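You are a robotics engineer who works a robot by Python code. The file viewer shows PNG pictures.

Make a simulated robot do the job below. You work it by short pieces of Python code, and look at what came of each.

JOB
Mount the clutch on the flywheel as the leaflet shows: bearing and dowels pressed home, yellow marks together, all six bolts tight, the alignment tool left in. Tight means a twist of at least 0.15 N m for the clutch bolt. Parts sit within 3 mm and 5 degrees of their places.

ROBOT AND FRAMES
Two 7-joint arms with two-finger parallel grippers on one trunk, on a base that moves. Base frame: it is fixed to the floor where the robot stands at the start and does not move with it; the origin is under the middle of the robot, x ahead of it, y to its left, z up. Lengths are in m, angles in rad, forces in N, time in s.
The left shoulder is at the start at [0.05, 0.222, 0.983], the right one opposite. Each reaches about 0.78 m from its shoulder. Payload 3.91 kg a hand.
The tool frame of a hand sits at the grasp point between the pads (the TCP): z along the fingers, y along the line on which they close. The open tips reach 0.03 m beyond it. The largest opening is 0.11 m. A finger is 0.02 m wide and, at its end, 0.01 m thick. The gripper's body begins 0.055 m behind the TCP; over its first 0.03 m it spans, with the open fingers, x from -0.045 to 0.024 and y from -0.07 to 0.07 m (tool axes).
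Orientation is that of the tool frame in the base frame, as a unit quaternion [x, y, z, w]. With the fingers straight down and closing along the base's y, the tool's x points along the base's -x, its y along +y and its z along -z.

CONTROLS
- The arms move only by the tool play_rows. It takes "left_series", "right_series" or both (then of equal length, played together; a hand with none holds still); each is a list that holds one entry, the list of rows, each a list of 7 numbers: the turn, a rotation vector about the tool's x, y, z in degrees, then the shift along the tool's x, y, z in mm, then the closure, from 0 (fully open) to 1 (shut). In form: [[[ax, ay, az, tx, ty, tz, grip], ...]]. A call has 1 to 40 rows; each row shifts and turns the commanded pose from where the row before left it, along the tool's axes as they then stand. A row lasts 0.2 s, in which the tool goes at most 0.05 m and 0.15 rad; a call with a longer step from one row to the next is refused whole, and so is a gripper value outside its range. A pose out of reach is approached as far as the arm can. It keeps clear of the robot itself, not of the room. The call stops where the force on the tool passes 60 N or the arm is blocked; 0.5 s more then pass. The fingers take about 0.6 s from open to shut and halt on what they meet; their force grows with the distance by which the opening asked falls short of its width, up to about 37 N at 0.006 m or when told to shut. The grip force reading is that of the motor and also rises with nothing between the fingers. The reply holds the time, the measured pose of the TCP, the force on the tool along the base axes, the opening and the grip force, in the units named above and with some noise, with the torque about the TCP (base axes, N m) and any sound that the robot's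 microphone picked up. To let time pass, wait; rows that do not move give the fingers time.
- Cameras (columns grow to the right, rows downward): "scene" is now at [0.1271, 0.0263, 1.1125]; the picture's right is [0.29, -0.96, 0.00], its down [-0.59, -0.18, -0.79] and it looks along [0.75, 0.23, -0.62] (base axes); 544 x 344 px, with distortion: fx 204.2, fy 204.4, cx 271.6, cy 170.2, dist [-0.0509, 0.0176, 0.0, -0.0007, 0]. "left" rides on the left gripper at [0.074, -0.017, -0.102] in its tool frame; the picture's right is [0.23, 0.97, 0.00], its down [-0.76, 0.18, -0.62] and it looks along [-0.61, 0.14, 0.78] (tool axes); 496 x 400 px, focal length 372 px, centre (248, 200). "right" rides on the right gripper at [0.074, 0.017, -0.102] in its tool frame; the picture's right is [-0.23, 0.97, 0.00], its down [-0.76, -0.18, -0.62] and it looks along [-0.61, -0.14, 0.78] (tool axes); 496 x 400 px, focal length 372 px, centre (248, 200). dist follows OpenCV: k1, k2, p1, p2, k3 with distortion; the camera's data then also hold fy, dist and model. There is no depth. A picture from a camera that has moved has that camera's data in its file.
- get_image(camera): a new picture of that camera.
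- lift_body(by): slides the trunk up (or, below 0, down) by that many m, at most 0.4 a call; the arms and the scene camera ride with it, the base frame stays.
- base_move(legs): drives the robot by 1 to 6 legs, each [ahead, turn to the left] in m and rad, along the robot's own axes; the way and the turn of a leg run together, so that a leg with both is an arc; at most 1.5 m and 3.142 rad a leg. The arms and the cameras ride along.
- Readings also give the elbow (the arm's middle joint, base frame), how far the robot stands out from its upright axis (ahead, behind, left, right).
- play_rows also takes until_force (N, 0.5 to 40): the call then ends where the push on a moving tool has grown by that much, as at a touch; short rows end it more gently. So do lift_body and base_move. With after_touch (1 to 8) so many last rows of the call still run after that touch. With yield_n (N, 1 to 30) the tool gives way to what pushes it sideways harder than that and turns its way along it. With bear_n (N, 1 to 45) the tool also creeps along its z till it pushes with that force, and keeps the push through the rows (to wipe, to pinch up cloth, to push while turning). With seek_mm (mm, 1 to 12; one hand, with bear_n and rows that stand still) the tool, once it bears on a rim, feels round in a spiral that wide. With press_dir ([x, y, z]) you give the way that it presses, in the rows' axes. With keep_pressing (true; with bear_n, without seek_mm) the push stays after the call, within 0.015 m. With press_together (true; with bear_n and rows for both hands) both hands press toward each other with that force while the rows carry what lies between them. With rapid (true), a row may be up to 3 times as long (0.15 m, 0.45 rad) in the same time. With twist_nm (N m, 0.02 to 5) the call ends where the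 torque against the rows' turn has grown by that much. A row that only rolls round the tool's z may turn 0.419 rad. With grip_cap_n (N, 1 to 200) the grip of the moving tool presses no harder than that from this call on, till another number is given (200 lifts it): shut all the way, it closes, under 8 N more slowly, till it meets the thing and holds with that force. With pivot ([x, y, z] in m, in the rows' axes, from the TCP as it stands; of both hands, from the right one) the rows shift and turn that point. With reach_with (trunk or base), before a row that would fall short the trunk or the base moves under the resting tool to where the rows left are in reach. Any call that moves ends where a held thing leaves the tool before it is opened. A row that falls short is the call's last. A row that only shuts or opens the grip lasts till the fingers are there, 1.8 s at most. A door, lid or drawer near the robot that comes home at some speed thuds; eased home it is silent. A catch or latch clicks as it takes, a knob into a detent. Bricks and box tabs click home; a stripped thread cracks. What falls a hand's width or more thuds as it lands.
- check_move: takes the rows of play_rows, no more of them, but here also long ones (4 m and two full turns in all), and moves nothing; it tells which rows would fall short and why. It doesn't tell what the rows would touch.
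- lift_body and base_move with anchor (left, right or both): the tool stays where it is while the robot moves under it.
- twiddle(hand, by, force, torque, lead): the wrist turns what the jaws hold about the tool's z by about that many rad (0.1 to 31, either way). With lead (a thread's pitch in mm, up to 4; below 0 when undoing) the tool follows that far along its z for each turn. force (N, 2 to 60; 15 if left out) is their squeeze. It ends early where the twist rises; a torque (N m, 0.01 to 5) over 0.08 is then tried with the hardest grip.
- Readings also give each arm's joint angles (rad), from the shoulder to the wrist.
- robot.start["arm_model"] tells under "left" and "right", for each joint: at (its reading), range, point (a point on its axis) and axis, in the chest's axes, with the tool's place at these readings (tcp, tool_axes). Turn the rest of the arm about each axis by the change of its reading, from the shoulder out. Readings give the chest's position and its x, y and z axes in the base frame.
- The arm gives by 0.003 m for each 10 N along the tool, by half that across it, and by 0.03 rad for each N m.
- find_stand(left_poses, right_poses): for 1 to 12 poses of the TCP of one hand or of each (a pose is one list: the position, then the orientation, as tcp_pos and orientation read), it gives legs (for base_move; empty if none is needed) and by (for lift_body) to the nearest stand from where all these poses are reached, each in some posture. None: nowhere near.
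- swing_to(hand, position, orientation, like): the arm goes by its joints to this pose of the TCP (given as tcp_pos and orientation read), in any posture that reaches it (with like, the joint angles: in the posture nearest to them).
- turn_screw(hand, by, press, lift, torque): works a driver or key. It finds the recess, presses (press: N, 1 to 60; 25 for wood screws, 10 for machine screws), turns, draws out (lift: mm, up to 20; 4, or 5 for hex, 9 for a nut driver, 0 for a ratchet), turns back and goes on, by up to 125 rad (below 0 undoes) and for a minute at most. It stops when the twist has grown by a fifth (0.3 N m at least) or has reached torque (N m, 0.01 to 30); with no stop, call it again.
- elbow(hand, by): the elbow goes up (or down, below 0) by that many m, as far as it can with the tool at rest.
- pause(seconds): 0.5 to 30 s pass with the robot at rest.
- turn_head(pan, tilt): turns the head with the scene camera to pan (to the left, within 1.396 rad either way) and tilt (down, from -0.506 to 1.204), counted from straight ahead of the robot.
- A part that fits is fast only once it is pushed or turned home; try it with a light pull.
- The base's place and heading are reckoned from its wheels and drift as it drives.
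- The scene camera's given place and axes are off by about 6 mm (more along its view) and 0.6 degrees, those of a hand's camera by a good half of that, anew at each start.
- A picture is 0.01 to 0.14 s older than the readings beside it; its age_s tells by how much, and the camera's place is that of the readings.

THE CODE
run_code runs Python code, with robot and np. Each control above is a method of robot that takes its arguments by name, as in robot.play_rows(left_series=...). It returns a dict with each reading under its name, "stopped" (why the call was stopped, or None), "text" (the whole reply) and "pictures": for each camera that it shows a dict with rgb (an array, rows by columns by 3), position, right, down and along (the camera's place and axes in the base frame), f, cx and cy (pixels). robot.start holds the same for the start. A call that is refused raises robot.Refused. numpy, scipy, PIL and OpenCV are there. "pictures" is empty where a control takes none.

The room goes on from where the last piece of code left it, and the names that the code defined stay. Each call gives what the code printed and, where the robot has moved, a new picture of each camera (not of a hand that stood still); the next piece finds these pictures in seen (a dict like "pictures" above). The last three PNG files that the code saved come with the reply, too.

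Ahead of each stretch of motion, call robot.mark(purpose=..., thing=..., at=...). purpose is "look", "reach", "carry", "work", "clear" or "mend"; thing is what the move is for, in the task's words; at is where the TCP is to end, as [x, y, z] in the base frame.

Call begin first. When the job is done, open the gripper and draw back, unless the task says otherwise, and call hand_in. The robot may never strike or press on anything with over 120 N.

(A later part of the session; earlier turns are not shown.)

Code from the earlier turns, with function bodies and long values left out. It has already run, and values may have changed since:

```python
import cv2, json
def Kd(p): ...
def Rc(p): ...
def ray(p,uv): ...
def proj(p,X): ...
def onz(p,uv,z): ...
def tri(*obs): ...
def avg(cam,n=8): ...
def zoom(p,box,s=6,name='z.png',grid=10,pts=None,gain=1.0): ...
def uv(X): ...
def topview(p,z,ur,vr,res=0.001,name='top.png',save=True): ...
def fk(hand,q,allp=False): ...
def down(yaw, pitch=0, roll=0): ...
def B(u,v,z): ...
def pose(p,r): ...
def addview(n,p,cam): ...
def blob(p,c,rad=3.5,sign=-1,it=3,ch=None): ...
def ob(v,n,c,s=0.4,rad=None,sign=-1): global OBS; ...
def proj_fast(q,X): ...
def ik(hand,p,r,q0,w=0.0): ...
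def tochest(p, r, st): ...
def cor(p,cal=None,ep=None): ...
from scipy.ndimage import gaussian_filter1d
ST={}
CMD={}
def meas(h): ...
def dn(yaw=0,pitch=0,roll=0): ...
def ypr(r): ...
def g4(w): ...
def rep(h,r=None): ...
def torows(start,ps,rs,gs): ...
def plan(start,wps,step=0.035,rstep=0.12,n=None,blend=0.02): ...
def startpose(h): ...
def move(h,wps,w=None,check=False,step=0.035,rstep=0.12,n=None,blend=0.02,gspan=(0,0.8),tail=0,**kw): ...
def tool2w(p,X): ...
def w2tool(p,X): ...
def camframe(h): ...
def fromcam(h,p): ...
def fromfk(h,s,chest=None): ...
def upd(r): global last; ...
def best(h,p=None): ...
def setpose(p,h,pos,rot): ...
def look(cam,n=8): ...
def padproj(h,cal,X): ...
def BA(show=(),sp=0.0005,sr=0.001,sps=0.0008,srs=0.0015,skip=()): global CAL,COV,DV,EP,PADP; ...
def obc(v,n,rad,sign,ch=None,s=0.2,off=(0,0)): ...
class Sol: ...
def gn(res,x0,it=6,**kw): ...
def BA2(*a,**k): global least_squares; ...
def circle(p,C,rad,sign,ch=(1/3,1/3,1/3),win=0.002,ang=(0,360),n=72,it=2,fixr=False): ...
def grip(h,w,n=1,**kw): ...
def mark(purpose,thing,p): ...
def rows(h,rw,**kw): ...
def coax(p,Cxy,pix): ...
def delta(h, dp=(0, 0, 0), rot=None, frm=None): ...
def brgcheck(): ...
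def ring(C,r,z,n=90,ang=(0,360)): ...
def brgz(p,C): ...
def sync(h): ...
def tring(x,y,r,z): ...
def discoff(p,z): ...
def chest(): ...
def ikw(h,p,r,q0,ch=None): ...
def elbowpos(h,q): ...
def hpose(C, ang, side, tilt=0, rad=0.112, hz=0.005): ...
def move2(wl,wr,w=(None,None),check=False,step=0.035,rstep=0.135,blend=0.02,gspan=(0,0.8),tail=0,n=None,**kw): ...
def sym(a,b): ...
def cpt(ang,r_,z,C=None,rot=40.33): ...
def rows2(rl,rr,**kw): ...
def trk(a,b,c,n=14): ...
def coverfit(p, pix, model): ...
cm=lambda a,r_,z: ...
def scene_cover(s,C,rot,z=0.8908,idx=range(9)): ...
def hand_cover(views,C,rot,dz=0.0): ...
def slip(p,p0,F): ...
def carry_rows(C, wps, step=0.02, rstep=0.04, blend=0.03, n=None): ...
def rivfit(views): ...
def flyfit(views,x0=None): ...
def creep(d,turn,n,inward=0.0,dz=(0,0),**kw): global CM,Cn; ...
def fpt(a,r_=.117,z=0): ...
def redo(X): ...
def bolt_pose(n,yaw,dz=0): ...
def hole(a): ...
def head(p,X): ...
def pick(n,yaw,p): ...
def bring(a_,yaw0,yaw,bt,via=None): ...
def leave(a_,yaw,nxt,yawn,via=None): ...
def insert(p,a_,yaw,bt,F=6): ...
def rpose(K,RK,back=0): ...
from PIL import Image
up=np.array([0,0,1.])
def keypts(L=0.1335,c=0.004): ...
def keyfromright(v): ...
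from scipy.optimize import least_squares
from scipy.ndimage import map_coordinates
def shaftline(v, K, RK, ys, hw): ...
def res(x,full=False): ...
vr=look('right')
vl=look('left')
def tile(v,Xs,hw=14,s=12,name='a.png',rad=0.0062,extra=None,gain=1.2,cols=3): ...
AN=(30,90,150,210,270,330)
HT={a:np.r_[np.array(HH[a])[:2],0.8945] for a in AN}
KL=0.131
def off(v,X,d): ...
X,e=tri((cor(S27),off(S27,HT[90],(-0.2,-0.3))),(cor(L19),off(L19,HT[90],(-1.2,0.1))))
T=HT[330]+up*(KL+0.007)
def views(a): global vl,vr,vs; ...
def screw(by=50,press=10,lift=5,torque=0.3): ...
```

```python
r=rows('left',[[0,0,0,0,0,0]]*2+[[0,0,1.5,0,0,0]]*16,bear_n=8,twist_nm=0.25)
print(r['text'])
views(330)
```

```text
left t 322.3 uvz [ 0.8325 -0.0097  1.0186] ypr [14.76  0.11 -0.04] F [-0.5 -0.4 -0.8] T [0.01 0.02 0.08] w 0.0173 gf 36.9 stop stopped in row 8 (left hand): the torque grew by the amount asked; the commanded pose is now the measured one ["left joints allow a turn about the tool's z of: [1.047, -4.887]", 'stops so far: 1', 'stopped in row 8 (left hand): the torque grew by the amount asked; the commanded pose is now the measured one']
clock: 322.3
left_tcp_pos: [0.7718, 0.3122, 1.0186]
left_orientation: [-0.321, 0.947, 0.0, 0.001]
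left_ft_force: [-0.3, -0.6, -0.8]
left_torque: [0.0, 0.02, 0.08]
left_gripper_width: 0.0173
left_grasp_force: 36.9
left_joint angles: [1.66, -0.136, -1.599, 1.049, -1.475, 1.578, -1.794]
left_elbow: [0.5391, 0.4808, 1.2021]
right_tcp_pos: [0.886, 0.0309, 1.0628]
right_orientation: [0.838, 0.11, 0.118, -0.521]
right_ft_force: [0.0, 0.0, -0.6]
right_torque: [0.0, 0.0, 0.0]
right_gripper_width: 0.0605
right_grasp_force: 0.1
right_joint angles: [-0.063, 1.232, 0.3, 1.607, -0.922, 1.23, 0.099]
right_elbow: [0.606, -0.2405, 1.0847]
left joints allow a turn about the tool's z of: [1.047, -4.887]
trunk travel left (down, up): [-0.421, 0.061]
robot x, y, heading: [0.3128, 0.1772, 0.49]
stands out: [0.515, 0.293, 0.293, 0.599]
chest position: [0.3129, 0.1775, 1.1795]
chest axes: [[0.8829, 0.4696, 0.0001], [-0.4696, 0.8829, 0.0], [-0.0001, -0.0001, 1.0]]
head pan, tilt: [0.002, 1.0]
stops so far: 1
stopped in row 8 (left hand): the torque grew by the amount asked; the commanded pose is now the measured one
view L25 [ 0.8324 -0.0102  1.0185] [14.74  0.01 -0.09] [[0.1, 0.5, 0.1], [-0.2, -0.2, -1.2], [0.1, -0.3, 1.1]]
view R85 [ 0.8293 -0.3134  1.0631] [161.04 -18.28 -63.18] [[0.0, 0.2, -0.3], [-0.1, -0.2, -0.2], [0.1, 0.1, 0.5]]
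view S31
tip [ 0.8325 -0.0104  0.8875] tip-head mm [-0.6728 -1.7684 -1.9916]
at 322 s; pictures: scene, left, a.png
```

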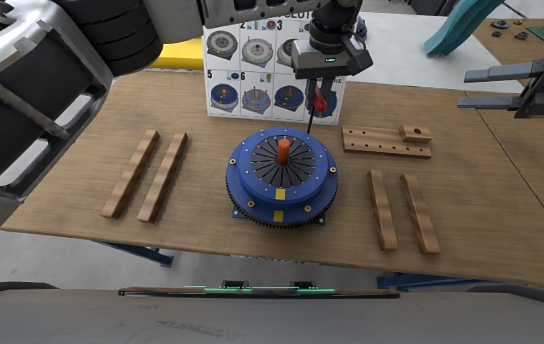

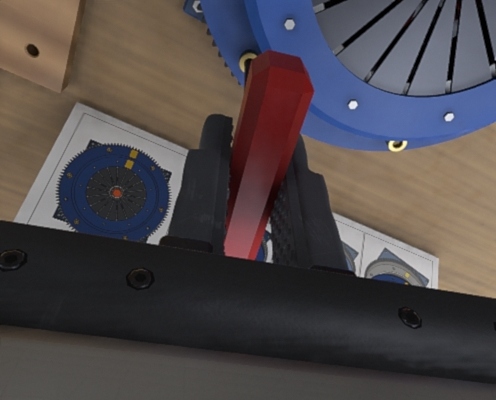

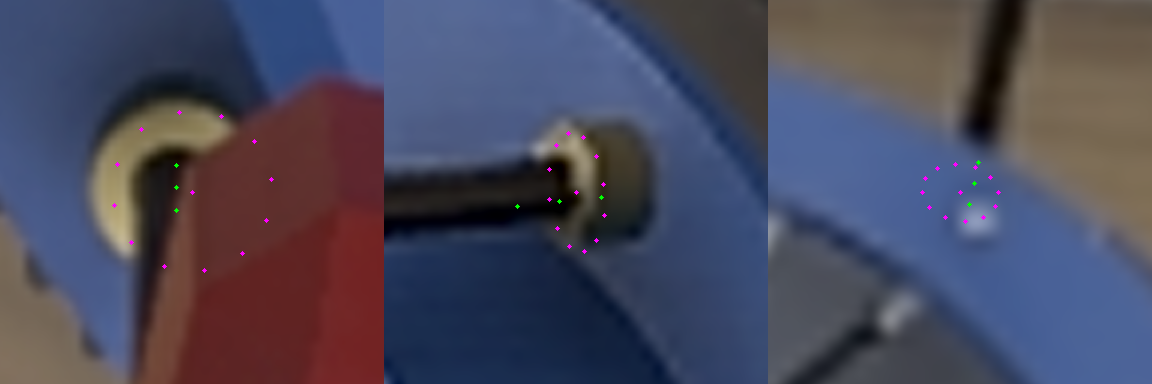

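```python
q=np.array(ST['left_joint angles'])
for a in (150,270,90,210,30):
    print(a,ikw('left',HT[a]+up*(KL+.007),dn(120),np.r_[q[:6],0.0]))
FC=B(0.7319,0.0478,0)
def hop(a,yaw1,check=False,side=None,bias=(0,0,0)):
    p0,r0=vl['tcp'];y0=ypr(r0)[0]
    while y0<yaw1-345: y0+=360
    T=HT[a]+up*(KL+0.006)+B(*bias)
    P1=np.r_[p0[:2],0.905+KL];P2=np.r_[p0[:2],0.952+KL];P4=np.r_[T[:2],0.95+KL]
    d=(P4-P2);L=np.linalg.norm(d[:2]);t=d/L;n=np.array([-t[1],t[0],0]);M=(P2+P4)/2;o=(M-FC)@n
    if abs(o)<0.045: M=M+n*((side or np.sign(o) or 1)*0.05-o)
    M[2]=0.96+KL
    Y=lambda f:dn(y0+(yaw1-y0)*f)
    w=[(P1,r0),(P2,Y(0.12)),((P2+M)/2,Y(0.33)),(M,Y(0.53)),((P4+M)/2,Y(0.73)),(P4,Y(0.94)),(T+0.02*up,Y(1)),(T,Y(1))]
    CMD['left']=vl['tcp']
    ps,rs=plan(CMD['left'],w,0.02,0.39,None,0.012)
    rw=torows(CMD['left'],ps,rs,np.ones(len(ps)))
    return w,T,rw
w,T,rw=hop(150,225)
print(np.round(rw,1))
```

```text
150 (array([ 1.7393,  0.4081, -1.5506,  2.2219, -1.3949,  1.5461,  0.6732]), np.float64(9.14680466649974e-06))
270 (array([ 1.7055, -0.2073, -1.5653,  1.329 , -1.4375,  1.5807,  0.3973]), np.float64(3.907936491192765e-06))
90 (array([ 1.7071,  0.5698, -1.5771,  1.947 , -1.4392,  1.5911,  0.2382]), np.float64(7.44615395223713e-06))
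210 (array([ 1.7371, -0.0085, -1.5461,  1.8969, -1.4058,  1.5394,  0.7649]), np.float64(8.149911862740914e-06))
30 (array([ 1.6864,  0.2416, -1.5903,  1.3846, -1.462 ,  1.5996,  0.0035]), np.float64(3.819302492458665e-06))
[[ -0.   -0.   -0.   -0.   -0.   -6.7   1. ]
 [ -0.   -0.   -2.8  -0.   -0.  -15.2   1. ]
 [ -0.   -0.   -9.8  -0.   -0.  -19.1   1. ]
 [ -0.   -0.  -10.4   0.7   0.4 -18.3   1. ]
 [ -0.   -0.  -12.4   9.8   9.7  -6.1   1. ]
 [ -0.   -0.  -13.2  10.4  15.9  -1.2   1. ]
 [  0.    0.  -13.2   6.5  17.9  -1.2   1. ]
 [  0.    0.  -12.9   2.2  18.9  -1.2   1. ]
 [  0.    0.  -12.6  -2.1  18.9  -1.2   1. ]
 [  0.    0.  -12.6  -6.2  18.   -1.2   1. ]
 [  0.    0.  -12.6 -11.4  14.1  -0.7   1. ]
 [  0.    0.  -12.6 -18.5   1.2   1.3   1. ]
 [  0.    0.  -12.6 -18.5  -4.2   1.5   1. ]
 [  0.    0.  -12.6 -17.2  -8.1   1.5   1. ]
 [  0.    0.  -13.  -15.  -11.7   1.5   1. ]
 [  0.    0.  -13.2 -12.  -14.7   1.5   1. ]
 [  0.    0.  -13.2  -8.3 -17.    1.6   1. ]
 [  0.    0.  -11.3  -2.5 -11.    8.7   1. ]
 [  0.    0.   -7.8  -0.   -0.3  18.8   1. ]
 [  0.    0.   -1.5   0.    0.   15.2   1. ]
 [  0.    0.   -0.    0.    0.    6.7   1. ]]
at 322 s; pictures: none, as the robot has not moved
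```

```python
def go(a,yaw,**k):
    w,T,rw=hop(a,yaw,**k)
    mark('carry','hex key to clutch bolt',T)
    move('left',w,step=0.028,rstep=0.14,blend=0.012)
    views(a)
w,T,rw=hop(150,220)
move('left',w,step=0.028,rstep=0.14,blend=0.012,check=True)
go(150,220)
```

```text
29 every row is in reach
left t 328.5 uvz [0.6307 0.1075 1.0322] ypr [-140.33    0.2    -0.12] F [-0.2  0.6 -0.9] T [0.06 0.03 0.02] w 0.0173 gf 37.3 stop None ["left joints allow a turn about the tool's z of: [5.411, -1.745]", 'stops so far: 1']
   err mm [ 1.1  1.3 -0.3] deg 0.4 q [2.044, 0.379, -1.826, 2.218, -1.248, 1.26, 2.332]
view L26 [0.6306 0.1072 1.0323] [-140.32    0.11   -0.09] [[0.1, 0.2, -0.1], [-1.1, 0.0, -0.3], [1.0, -0.2, 0.4]]
view R86 [ 0.8295 -0.3136  1.0629] [161.04 -18.28 -63.16] [[-0.0, 0.2, -0.3], [-0.1, -0.1, -0.2], [0.1, -0.0, 0.4]]
view S32
tip [0.6303 0.1072 0.9013] tip-head mm [0.688  1.0744 5.763 ]
at 329 s; pictures: scene, left, a.png
```

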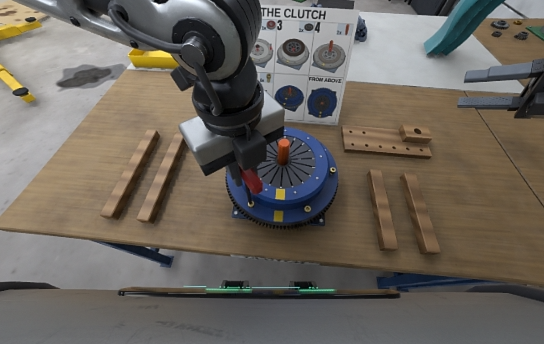

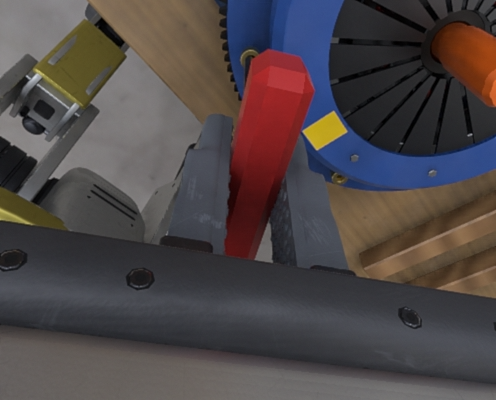

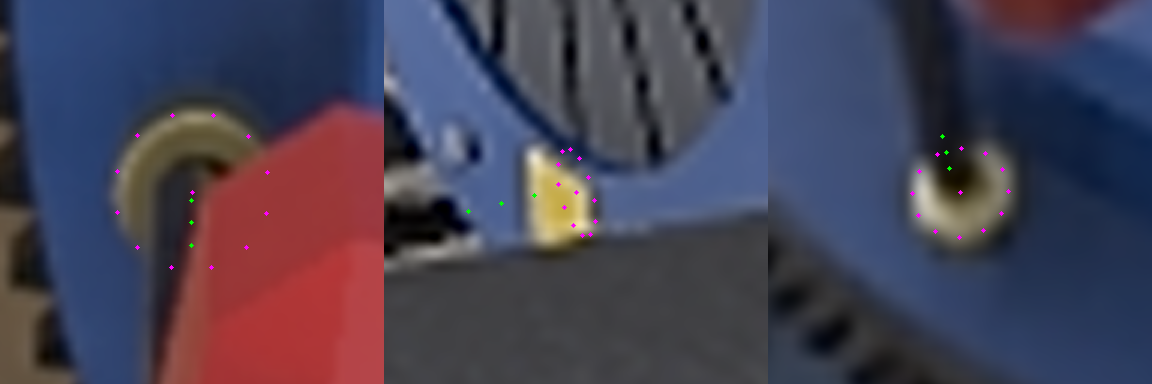

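```python
print(robot.check_move(left_series=[[[0,0,15,0,0,0,1]]*20])['text'])
print(uv(cor(vs)['position']), uv(np.array(ST['chest position'])))
Image.fromarray(vr['rgb'].astype(np.uint8)).resize((992,800)).save('b.png')
print(w2tool(vl,HT[150])*1000)
```

```text
every row is in reach
[0.4663 0.0483 1.2883] [0.3573 0.0429 1.1795]
[ -1.2048   0.3964 136.7647]
at 329 s; pictures: scene, b.png
```

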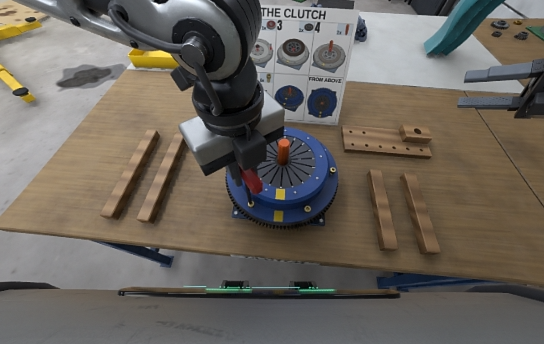

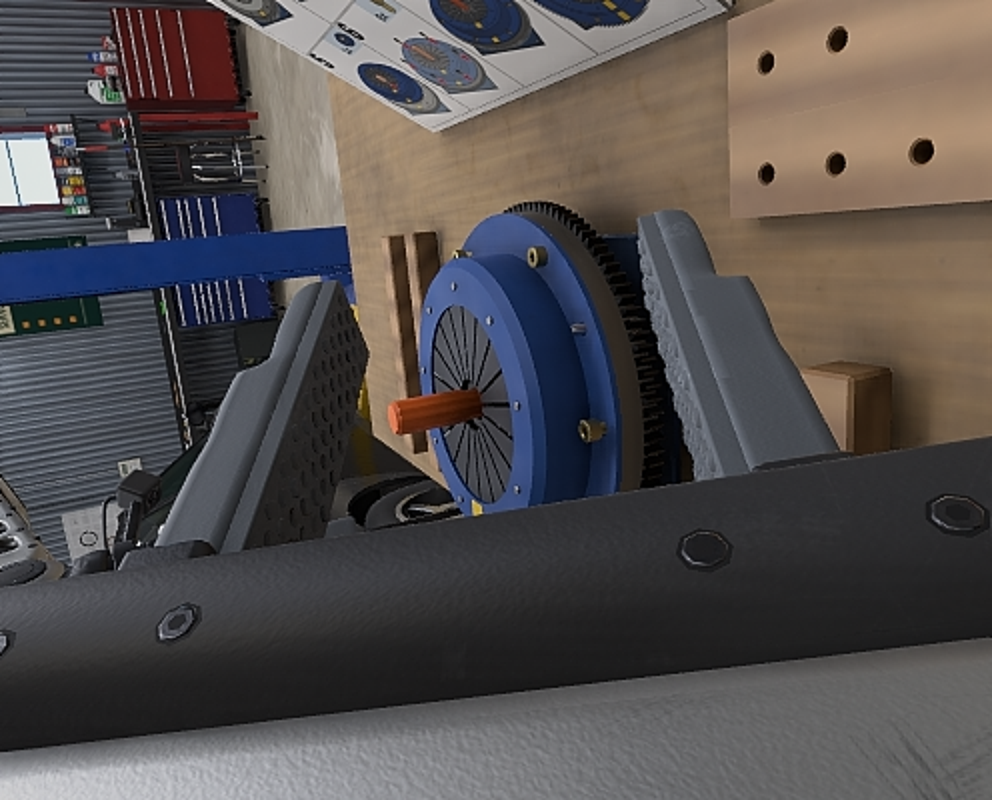

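```python
def screw(by=50,press=10,lift=5,torque=0.3):
    r=robot.turn_screw(hand='left',by=by,press=press,lift=lift,torque=torque);upd(r);CMD.clear();rep('left');print(ST['left_joint angles']);return r
mark('work','clutch bolt',HT[150]+up*(KL-0.008))
r=screw()
views(150)
```

```text
left t 388.7 uvz [0.6286 0.1072 1.0279] ypr [-52.71  -0.42   0.24] F [-0.4  0.1 -0.3] T [-0.01 -0.01  0.03] w 0.0173 gf 36.8 stop None ['stops so far: 1', 'turned: 8.744']
[1.62, 0.394, -1.47, 2.222, -1.457, 1.646, -2.321]
view L27 [0.6286 0.1065 1.0279] [-52.69  -0.48   0.17] [[0.0, 0.7, -0.0], [-0.2, -0.8, 0.5], [0.2, 0.1, -0.5]]
view R87 [ 0.8294 -0.3131  1.0627] [161.04 -18.21 -63.15] [[0.1, -0.1, 0.3], [-0.1, -0.4, 0.4], [-0.0, 0.5, -0.7]]
view S33
tip [0.6282 0.1076 0.897 ] tip-head mm [-1.3603  1.431   1.453 ]
at 389 s; pictures: scene, left, a.png
```

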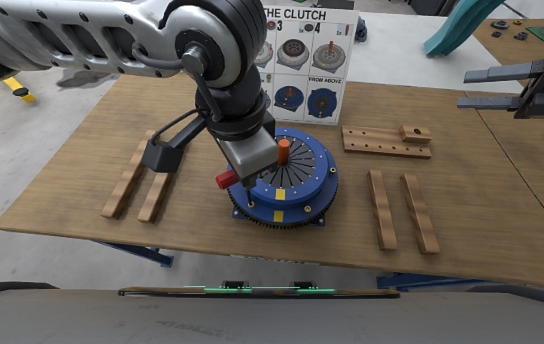

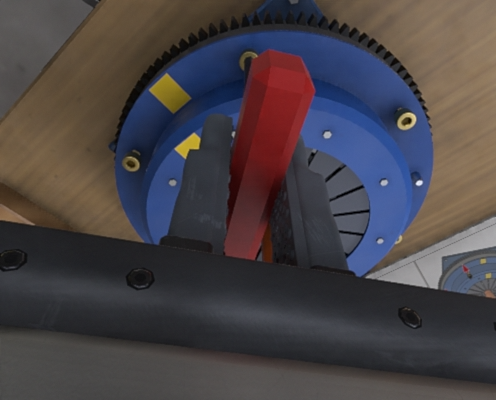

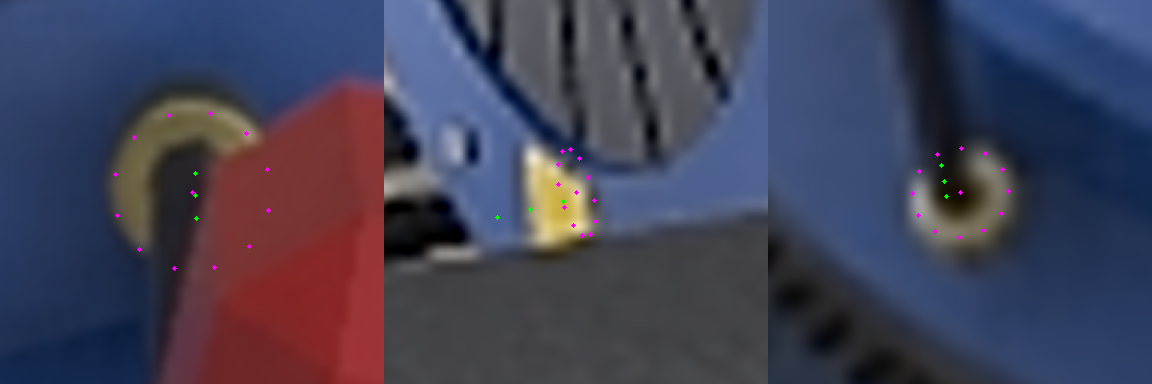

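```python
def arcfit(v,X,rad=0.0064):
    # fit head's outline in a left view on the part that the key does not hide
    q=cor(v);g=v['rgb'].astype(float)@np.array((0,1,-.6));C=np.array(X,float)
    an=np.radians(np.arange(0,360,4));dirs=np.c_[np.cos(an),np.sin(an),0*an];win=0.003
    for it in range(3):
        rr=rad+np.linspace(-win,win,61);E=[]
        for d in dirs:
            px=proj_fast(q,C+rr[:,None]*d)
            val=map_coordinates(g,[px[:,1],px[:,0]],order=1);stp=np.linalg.norm(px[1]-px[0])
            dv=-gaussian_filter1d(val,0.6/stp,order=1);j=dv.argmax();x,y=px[j]
            hidden=(x>242 and x<253 and y>54) or (x>=253 and y>57-(x-251)*0.62-1)
            if 1<j<59 and dv[j]/stp>3 and not hidden: E.append(C+rr[j]*d)
        E=np.array(E)
        s=least_squares(lambda x:(np.hypot(*(E[:,:2]-x[:2]).T)-rad)*1e4,C[:2],loss='cauchy',x_scale=1e-3)
        C[:2]=s.x;win*=0.7
    return proj(q,C),round(float(np.median(abs(s.fun)))/10,3),len(E)
px,e,n=arcfit(vl,HT[150]);print(px-proj(cor(vl),HT[150]),e,n)
X,e=tri((cor(vl),px),(cor(vs),off(vs,HT[150],(0.1,0.45))));print(uv(X),e)
for z in (0.892,0.8935,0.895): print(uv(onz(cor(vl),px,z)),uv(onz(cor(vs),off(vs,HT[150],(0.1,0.45)),z)))
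for v,z in((L22,0.896),(L23,0.8925),(L24,0.8905),(L25,0.8905)):
    px,e,n=arcfit(v,np.r_[HT[330][:2],z]);X=onz(cor(v),px,z);print(px,e,n,uv(X),w2tool(v,X)*1000)
px,e,n=arcfit(L26,HT[150]);X=onz(cor(L26),px,0.8955);print(uv(X))
```

```text
[ 0.1052 -1.1601] 0.093 44
[0.6297 0.1062 0.8929] [array([-0., -0.]), array([ 0., -0.])]
[0.63  0.106 0.892] [0.63   0.1063 0.892 ]
[0.6296 0.1063 0.8935] [0.6294 0.1061 0.8935]
[0.6292 0.1066 0.895 ] [0.6288 0.1059 0.895 ]
[247.616   54.7369] 0.051 56 [ 0.8339 -0.0096  0.896 ] [  0.1636  -1.1913 140.4287]
[247.2928  60.1792] 0.075 50 [ 0.8341 -0.01    0.8925] [ -1.2467  -1.0698 134.2534]
[249.4223  62.9301] 0.054 39 [ 0.8334 -0.0096  0.8905] [ -0.6126   0.1496 128.1769]
[249.2187  63.2277] 0.051 37 [ 0.8332 -0.0101  0.8905] [ -0.7636   0.0548 128.0085]
[0.6297 0.106  0.8955]
at 389 s; pictures: none, as the robot has not moved
```

```python
def recentre(X,h=0.0055):
    CMD['left']=vl['tcp'];move('left',[(X+up*(KL+h),dn(ypr(vl['tcp'][1])[0]))],n=1)
HT[150]=B(0.6298,0.1061,0.893)
recentre(HT[150])
r=screw()
views(150)
```

```text
left t 389.1 uvz [0.6302 0.1058 1.0293] ypr [-52.71   0.03  -0.11] F [-0.  -0.1 -1.5] T [-0.01  0.03  0.02] w 0.0173 gf 37.3 stop None ["left joints allow a turn about the tool's z of: [0.698, -5.411]", 'stops so far: 1']
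   err mm [ 0.4 -0.3 -0.2] deg 0.12 q [1.621, 0.398, -1.463, 2.218, -1.456, 1.642, -2.327]
left t 443.7 uvz [0.6303 0.1056 1.0264] ypr [-50.93  -0.08  -0.14] F [-0.2  0.9 -0.4] T [-0.02 -0.01  0.  ] w 0.0173 gf 37.3 stop None ['stops so far: 1', 'turned: 1.937']
[1.606, 0.396, -1.457, 2.22, -1.466, 1.653, -2.295]
view L28 [0.6303 0.1052 1.0269] [-50.93  -0.13  -0.1 ] [[0.0, 0.4, -0.5], [-0.2, 0.2, 0.1], [0.1, -0.7, 0.3]]
view R88 [ 0.8296 -0.3136  1.0631] [161.05 -18.3  -63.15] [[-0.1, 0.4, -0.2], [-0.1, 0.1, -0.1], [0.2, -0.5, 0.3]]
view S34
tip [0.6299 0.1053 0.8959] tip-head mm [ 0.1265 -0.8153  2.8621]
at 444 s; pictures: scene, a.png
```

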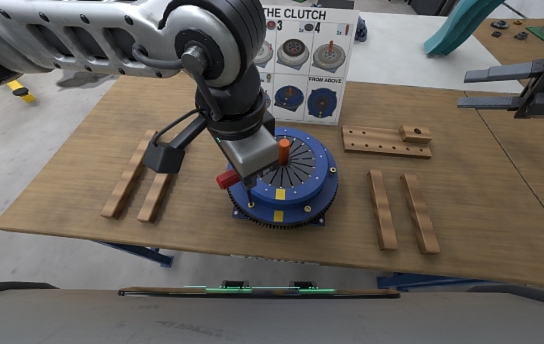

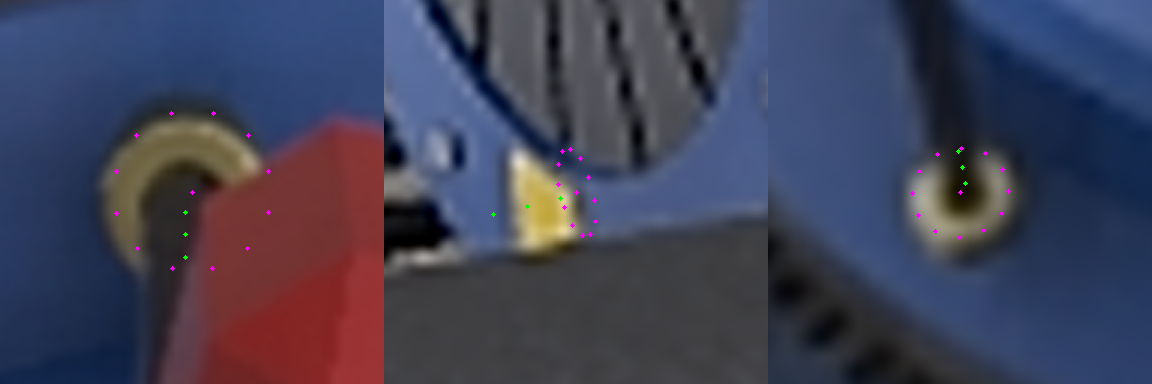

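```python
print(r['text'][-400:]); print({k:v for k,v in r.items() if k not in('pictures','text') and not k.startswith(('left','right'))})
def crop(v,box,s,gain=1.4):
    x0,y0,x1,y1=box;c=(255*(v['rgb'][y0:y1,x0:x1]/255.)**(1/gain)).astype(np.uint8);return cv2.resize(c,None,fx=s,fy=s,interpolation=cv2.INTER_CUBIC)
Image.fromarray(np.vstack([np.hstack([crop(v,(225,35,325,110),6) for v in vv]) for vv in((L21,L26),(L27,L28))])).save('a.png')
px,e,n=arcfit(vl,HT[150]);print(px-proj(cor(vl),HT[150]),e,n)
X,e=tri((cor(vl),px),(cor(vs),off(vs,HT[150],(0.0,0.3))));print(uv(X),e)
```

```text
-0.063, 1.232, 0.3, 1.607, -0.923, 1.23, 0.098]
right_elbow: [0.6068, -0.239, 1.0814]
trunk travel left (down, up): [-0.422, 0.061]
robot x, y, heading: [0.3128, 0.1772, 0.49]
stands out: [0.469, 0.293, 0.377, 0.598]
chest position: [0.3135, 0.1771, 1.1795]
chest axes: [[0.8829, 0.4696, 0.0], [-0.4696, 0.8829, -0.0001], [0.0, 0.0001, 1.0]]
head pan, tilt: [0.002, 1.0]
stops so far: 1
turned: 1.937
{'stopped': None, 'clock': 443.7, 'trunk travel left (down, up)': [-0.422, 0.061], 'robot x, y, heading': [0.3128, 0.1772, 0.49], 'stands out': [0.469, 0.293, 0.377, 0.598], 'chest position': [0.3135, 0.1771, 1.1795], 'chest axes': [[0.8829, 0.4696, 0.0], [-0.4696, 0.8829, -0.0001], [0.0, 0.0001, 1.0]], 'head pan, tilt': [0.002, 1.0], 'stops so far': 1, 'turned': 1.937}
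[-0.8371  1.148 ] 0.058 46
[0.6293 0.1057 0.894 ] [array([-0.2, -0.9]), array([ 0.1, -0.2])]
at 444 s; pictures: a.png
```

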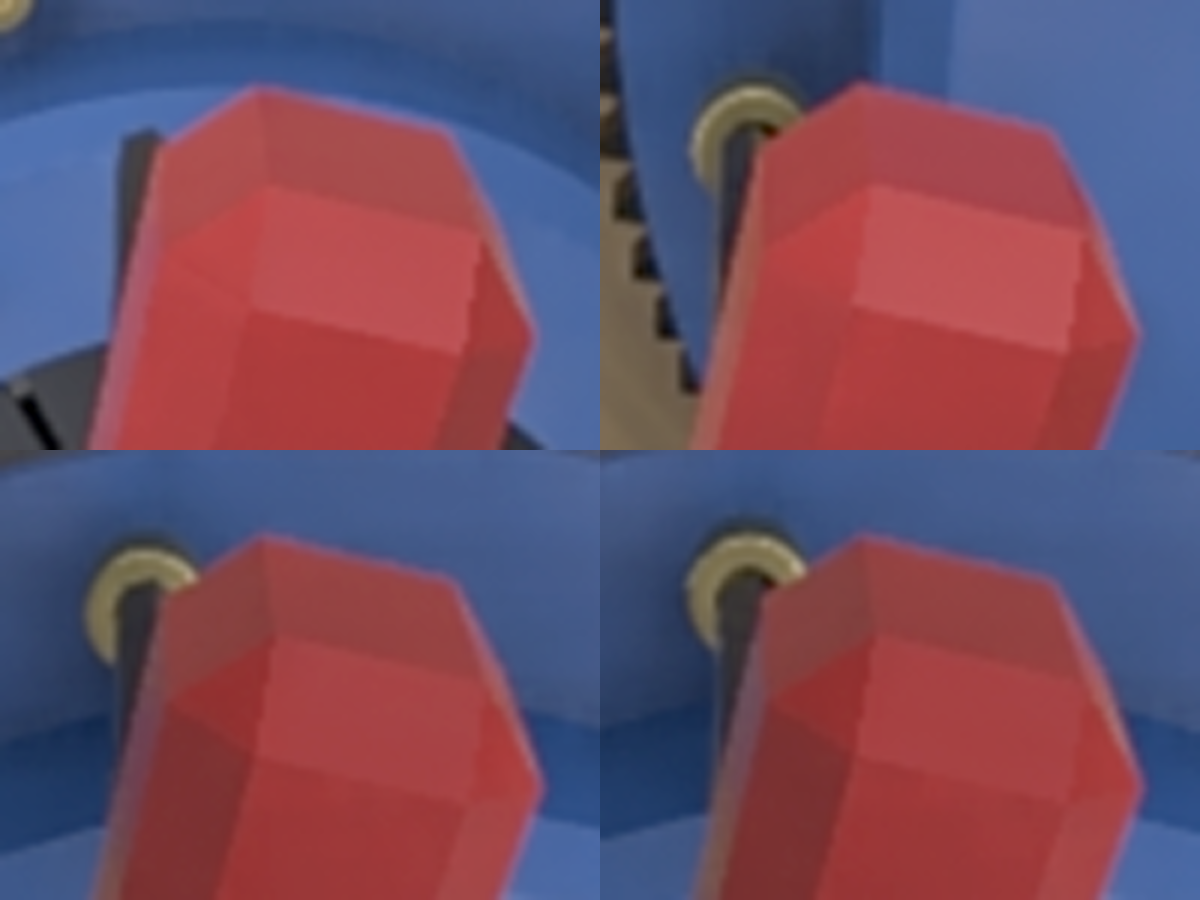

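```python
r=screw()
views(150)
```

```text
left t 469.4 uvz [0.6299 0.1057 1.0192] ypr [23.83  0.05  0.11] F [-0.3 -0.6 -0.1] T [-0.03 -0.01 -0.04] w 0.0173 gf 37.3 stop the twist has grown ['stops so far: 1', 'turned: 6.877', 'stopped: the twist has grown']
[1.607, 0.396, -1.487, 2.225, -1.484, 1.628, -0.988]
view L29 [0.6297 0.1053 1.0188] [23.74 -0.02  0.04] [[0.2, 0.4, 0.4], [-0.2, 0.6, -1.3], [0.0, -1.0, 0.9]]
view R89 [ 0.8295 -0.3135  1.0632] [161.03 -18.27 -63.18] [[-0.1, 0.1, -0.4], [-0.2, -0.1, -0.2], [0.3, 0.0, 0.6]]
view S35
tip [0.6297 0.1054 0.8878] tip-head mm [-0.1296 -0.7343 -5.2127]
at 469 s; pictures: scene, left, a.png
```

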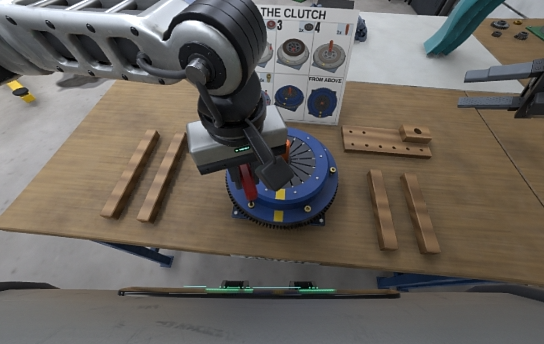

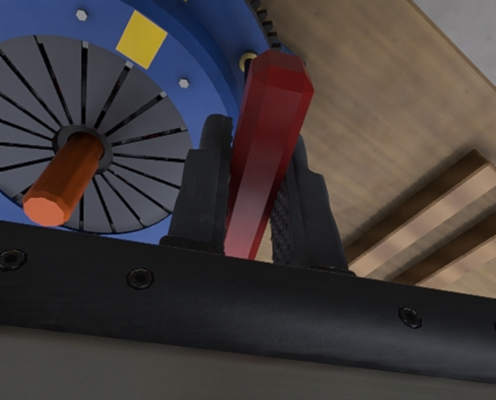

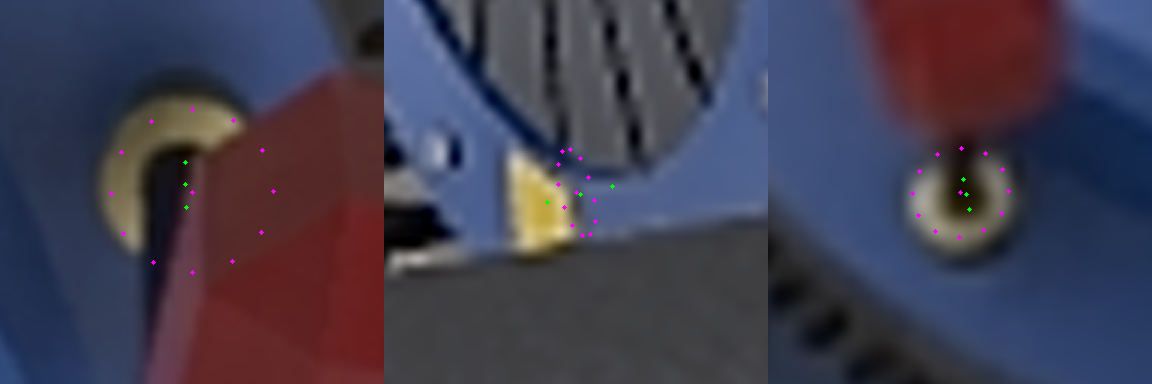

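```python
def snug():
    y0=ypr(meas('left')[1])[0]
    r=rows('left',[[0,0,0,0,0,0]]*1+[[0,0,1.5,0,0,0]]*14,bear_n=8,twist_nm=0.25)
    print('turned deg',y0-ypr(meas('left')[1])[0]);return r
r=snug()
vl=look('left')
```

```text
left t 471.7 uvz [0.6295 0.1054 1.0191] ypr [14.51  0.07  0.22] F [0.9 0.6 0.7] T [-0.01  0.01  0.11] w 0.0173 gf 37.1 stop stopped in row 9 (left hand): the torque grew by the amount asked; the commanded pose is now the measured one ["left joints allow a turn about the tool's z of: [1.745, -4.189]", 'stops so far: 1', 'stopped in row 9 (left hand): the torque grew by the amount asked; the commanded pose is now the measured one']
turned deg 9.319999999999999
view L30 [0.6291 0.1049 1.0188] [14.58  0.13  0.23] [[0.4, 0.5, 0.3], [-0.5, -0.3, -0.7], [0.2, -0.2, 0.4]]
at 472 s; pictures: scene, left
```

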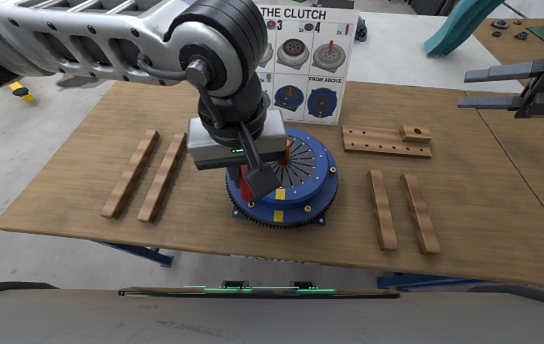

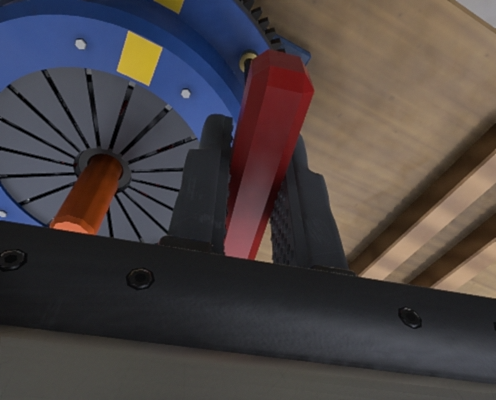

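```python
TZ={330:0.8875,150:0.8878}
go(270,215)
def headoff(a,z=0.8955):
    px,e,n=arcfit(vl,np.r_[HT[a][:2],z]);X=onz(cor(vl),px,z);print('head',uv(X),'fit',e,n,'in tool',np.round(w2tool(vl,X)*1000-[0,0,KL*1000],1));return X
X=headoff(270)
```

```text
left t 477.9 uvz [ 0.731  -0.0675  1.0317] ypr [-145.2    -0.15    0.21] F [ 0.1  0.5 -0.7] T [ 0.02 -0.01 -0.03] w 0.0173 gf 36.9 stop None ["left joints allow a turn about the tool's z of: [5.061, -1.047]", 'stops so far: 1']
   err mm [-2.1  0.9 -1. ] deg 0.33 q [1.895, -0.223, -1.768, 1.34, -1.199, 1.391, 2.014]
view L31 [ 0.7311 -0.0676  1.0315] [-145.15   -0.2     0.19] [[-0.0, 0.1, 0.2], [-0.2, -0.6, -0.8], [0.2, 0.5, 0.6]]
view R90 [ 0.8293 -0.313   1.0628] [161.03 -18.26 -63.14] [[0.1, -0.3, -0.1], [-0.0, -0.5, 0.0], [-0.1, 0.8, 0.1]]
view S36
tip [ 0.7317 -0.0677  0.9005] tip-head mm [-1.4247  0.6715  4.7477]
head [ 0.7322 -0.068   0.8955] fit 0.084 45 in tool [0.3 0.5 5. ]
at 478 s; pictures: scene, left, a.png
```

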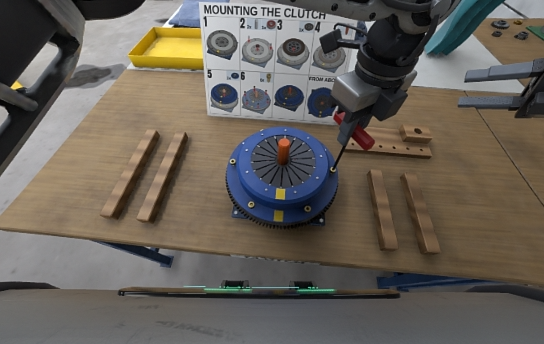

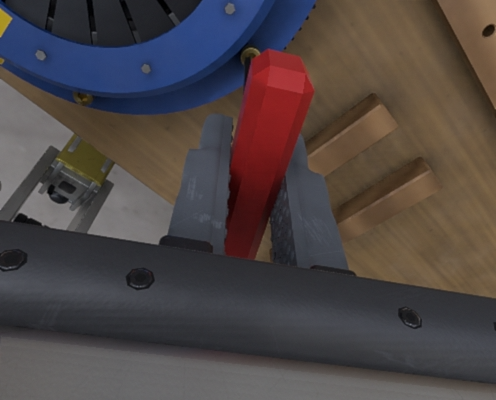

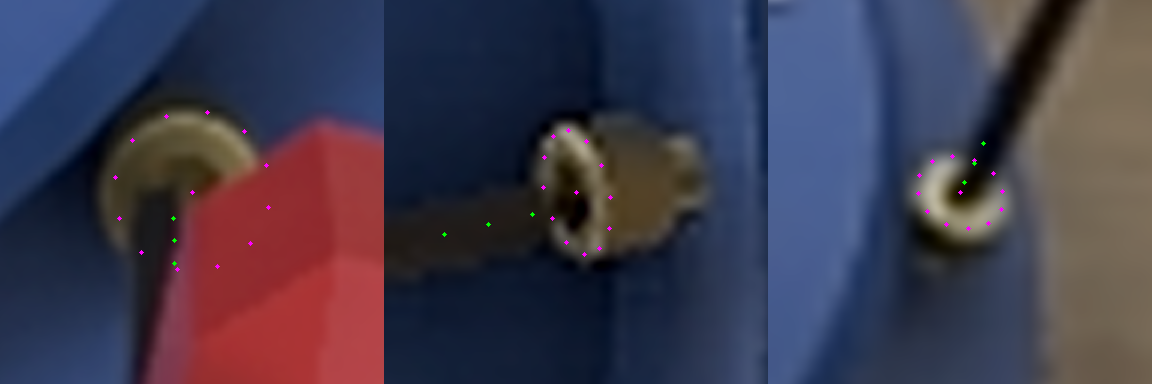

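```python
mark('work','clutch bolt',HT[270]+up*(KL-0.008))
r=screw()
views(270)
X=headoff(270,min(0.8955,tool2w(vl,[0,0,KL])[2]+(0.003 if r['stopped'] else -0.0035)))
```

```text
left t 540.1 uvz [ 0.7329 -0.0686  1.0263] ypr [-35.55  -0.47   0.06] F [-0.   0.7 -0.7] T [-0.01 -0.02 -0.01] w 0.0173 gf 36.8 stop None ['stops so far: 1', 'turned: 16.162']
[1.684, -0.216, -1.562, 1.318, -1.456, 1.59, -2.318]
view L32 [ 0.7327 -0.0687  1.0259] [-35.46  -0.54   0.07] [[0.2, 0.1, 0.4], [-0.5, -0.7, -1.3], [0.3, 0.6, 0.9]]
view R91 [ 0.8294 -0.313   1.063 ] [161.03 -18.26 -63.14] [[0.1, -0.2, -0.1], [-0.0, -0.5, 0.1], [-0.1, 0.8, -0.1]]
view S37
tip [ 0.7318 -0.0679  0.8949] tip-head mm [-1.2984  0.4716 -0.793 ]
head [ 0.7324 -0.0689  0.8914] fit 0.051 47 in tool [-1.1 -0.4  3.5]
at 540 s; pictures: scene, left, a.png
```

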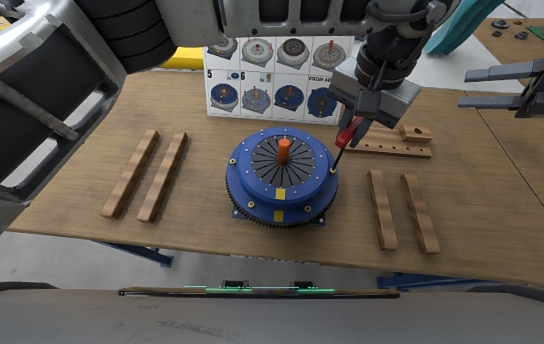

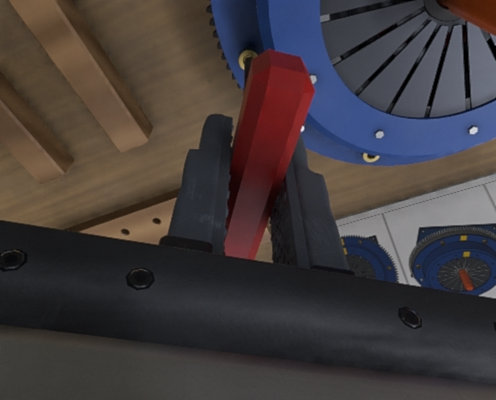

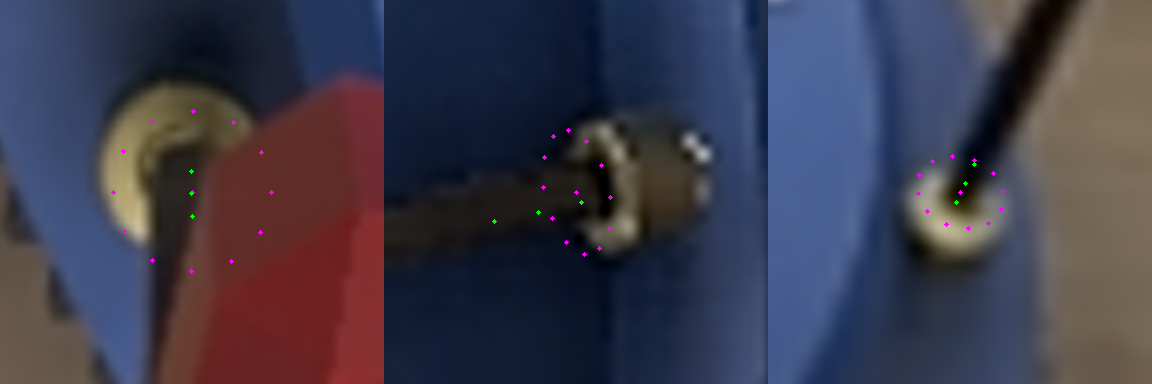

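```python
r=screw()
views(270)
X=headoff(270,min(0.8955,tool2w(vl,[0,0,KL])[2]+(0.003 if r['stopped'] else -0.0035)))
```

```text
left t 571.4 uvz [ 0.7317 -0.0695  1.0183] ypr [33.77 -0.16 -0.05] F [-0.2  0.5 -0.1] T [ 0.   -0.02 -0.02] w 0.0173 gf 36.7 stop the twist has grown ['stops so far: 1', 'turned: 9.111', 'stopped: the twist has grown']
[1.695, -0.208, -1.599, 1.335, -1.436, 1.543, -1.105]
view L33 [ 0.7317 -0.0689  1.0186] [33.78 -0.3  -0.14] [[0.1, -0.6, -0.3], [-0.3, -0.1, -0.1], [0.3, 0.7, 0.5]]
view R92 [ 0.8293 -0.313   1.0627] [161.03 -18.25 -63.15] [[0.1, -0.3, -0.1], [-0.0, -0.5, 0.1], [-0.1, 0.8, 0.0]]
view S38
tip [ 0.7313 -0.0696  0.8876] tip-head mm [-1.8447 -1.1836 -8.089 ]
head [ 0.7318 -0.0691  0.8906] fit 0.052 36 in tool [-0.7  0.  -3. ]
at 571 s; pictures: scene, left, a.png
```

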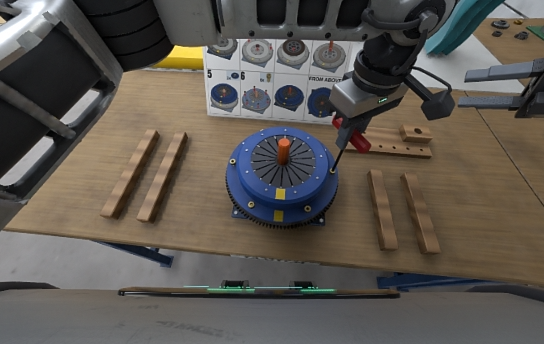

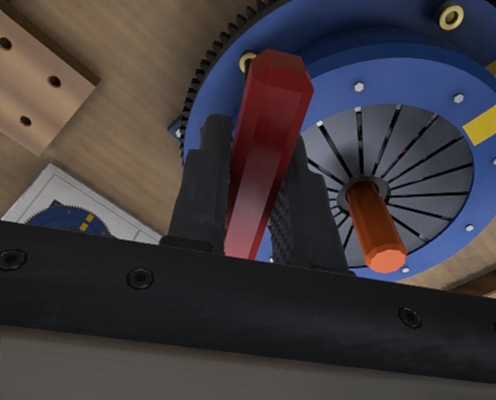

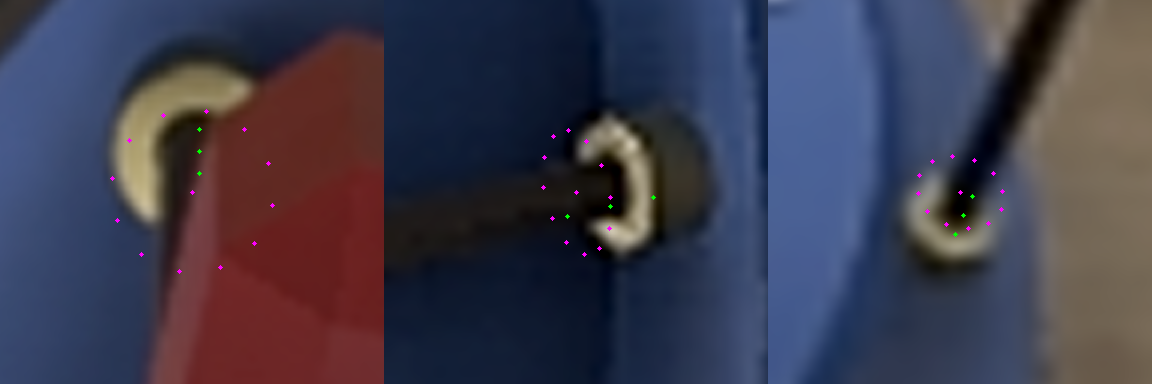

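```python
r=snug()
vl=look('left');TZ[270]=tool2w(vl,[0,0,KL])[2]
if r['stopped'] and 'torque grew' in r['stopped']:
    go(90,215)
    X=headoff(90)
```

```text
left t 574.0 uvz [ 0.7313 -0.0684  1.0186] ypr [22.59  0.06 -0.15] F [-0.2 -0.3  0.5] T [ 0.04 -0.06  0.09] w 0.0173 gf 36.9 stop stopped in row 11 (left hand): the torque grew by the amount asked; the commanded pose is now the measured one ["left joints allow a turn about the tool's z of: [1.571, -4.363]", 'stops so far: 1', 'stopped in row 11 (left hand): the torque grew by the amount asked; the commanded pose is now the measured one']
turned deg 11.180000000000003
view L34 [ 0.7315 -0.0686  1.0187] [22.6   0.02 -0.2 ] [[-0.1, 0.2, -0.1], [0.6, -0.3, -0.0], [-0.4, 0.1, 0.1]]
left t 579.9 uvz [0.7311 0.163  1.0319] ypr [-144.79   -0.      0.  ] F [-0.3 -0.8 -0.1] T [-0.02 -0.03 -0.01] w 0.0173 gf 36.6 stop None ["left joints allow a turn about the tool's z of: [4.887, -1.571]", 'stops so far: 1']
   err mm [ 0.  -2.3 -0.5] deg 0.21 q [1.963, 0.529, -1.871, 1.943, -1.286, 1.368, 1.852]
view L35 [0.7313 0.1641 1.0319] [-144.87   -0.06   -0.07] [[-0.3, -1.1, -0.0], [0.3, 0.3, -0.3], [-0.1, 0.9, 0.3]]
view R93 [ 0.8294 -0.3131  1.0628] [161.05 -18.29 -63.14] [[0.1, -0.2, -0.2], [0.0, -0.5, -0.1], [-0.1, 0.8, 0.3]]
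view S39
tip [0.7313 0.1644 0.9009] tip-head mm [ 0.3229 -0.9916  5.5141]
head [0.7304 0.1654 0.8955] fit 0.04 54 in tool [-0.2 -1.4  5.4]
at 580 s; pictures: scene, left, a.png
```

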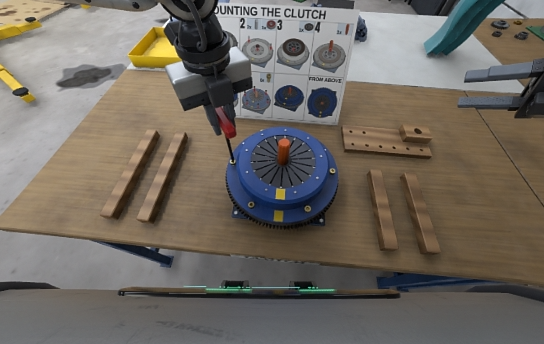

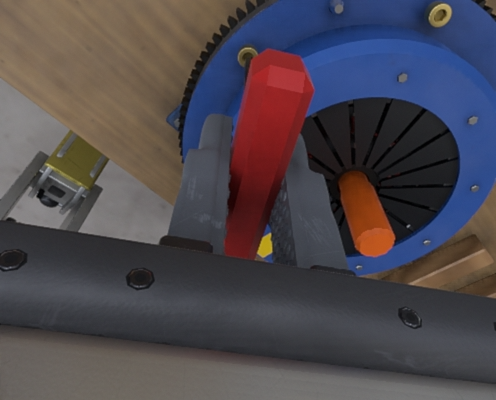

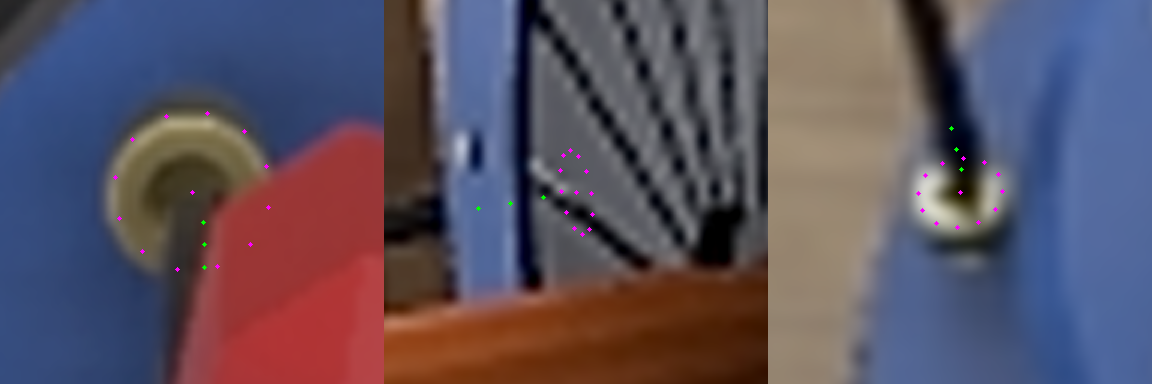

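```python
mark('work','clutch bolt',HT[90]+up*(KL-0.008))
def run(a):
    global r,X
    r=screw()
    views(a)
    X=headoff(a,min(0.8955,tool2w(vl,[0,0,KL])[2]+(0.003 if r['stopped'] else -0.0035)))
run(90)
```

```text
left t 642.5 uvz [0.7328 0.1614 1.0296] ypr [122.51  -0.4    0.12] F [ 0.1 -0.  -0.3] T [-0.02 -0.04 -0.02] w 0.0173 gf 37.0 stop the bit has found no recess ['stops so far: 1', 'turned: 0.0', 'stopped: the bit has found no recess']
[1.724, 0.56, -1.607, 1.937, -1.435, 1.56, 0.278]
view L36 [0.7333 0.1625 1.0298] [122.48  -0.45   0.07] [[-0.5, -1.0, -0.2], [0.2, 0.9, -0.7], [0.3, 0.1, 0.9]]
view R94 [ 0.8293 -0.3132  1.0628] [161.05 -18.26 -63.14] [[0.2, -0.0, -0.1], [0.1, -0.3, -0.0], [-0.3, 0.4, 0.1]]
view S40
tip [0.7337 0.1615 0.8988] tip-head mm [ 2.6787 -3.8302  3.394 ]
head [0.7312 0.1651 0.8955] fit 0.005 27 in tool [-4.3  0.2  3.3]
at 643 s; pictures: scene, left, a.png
```

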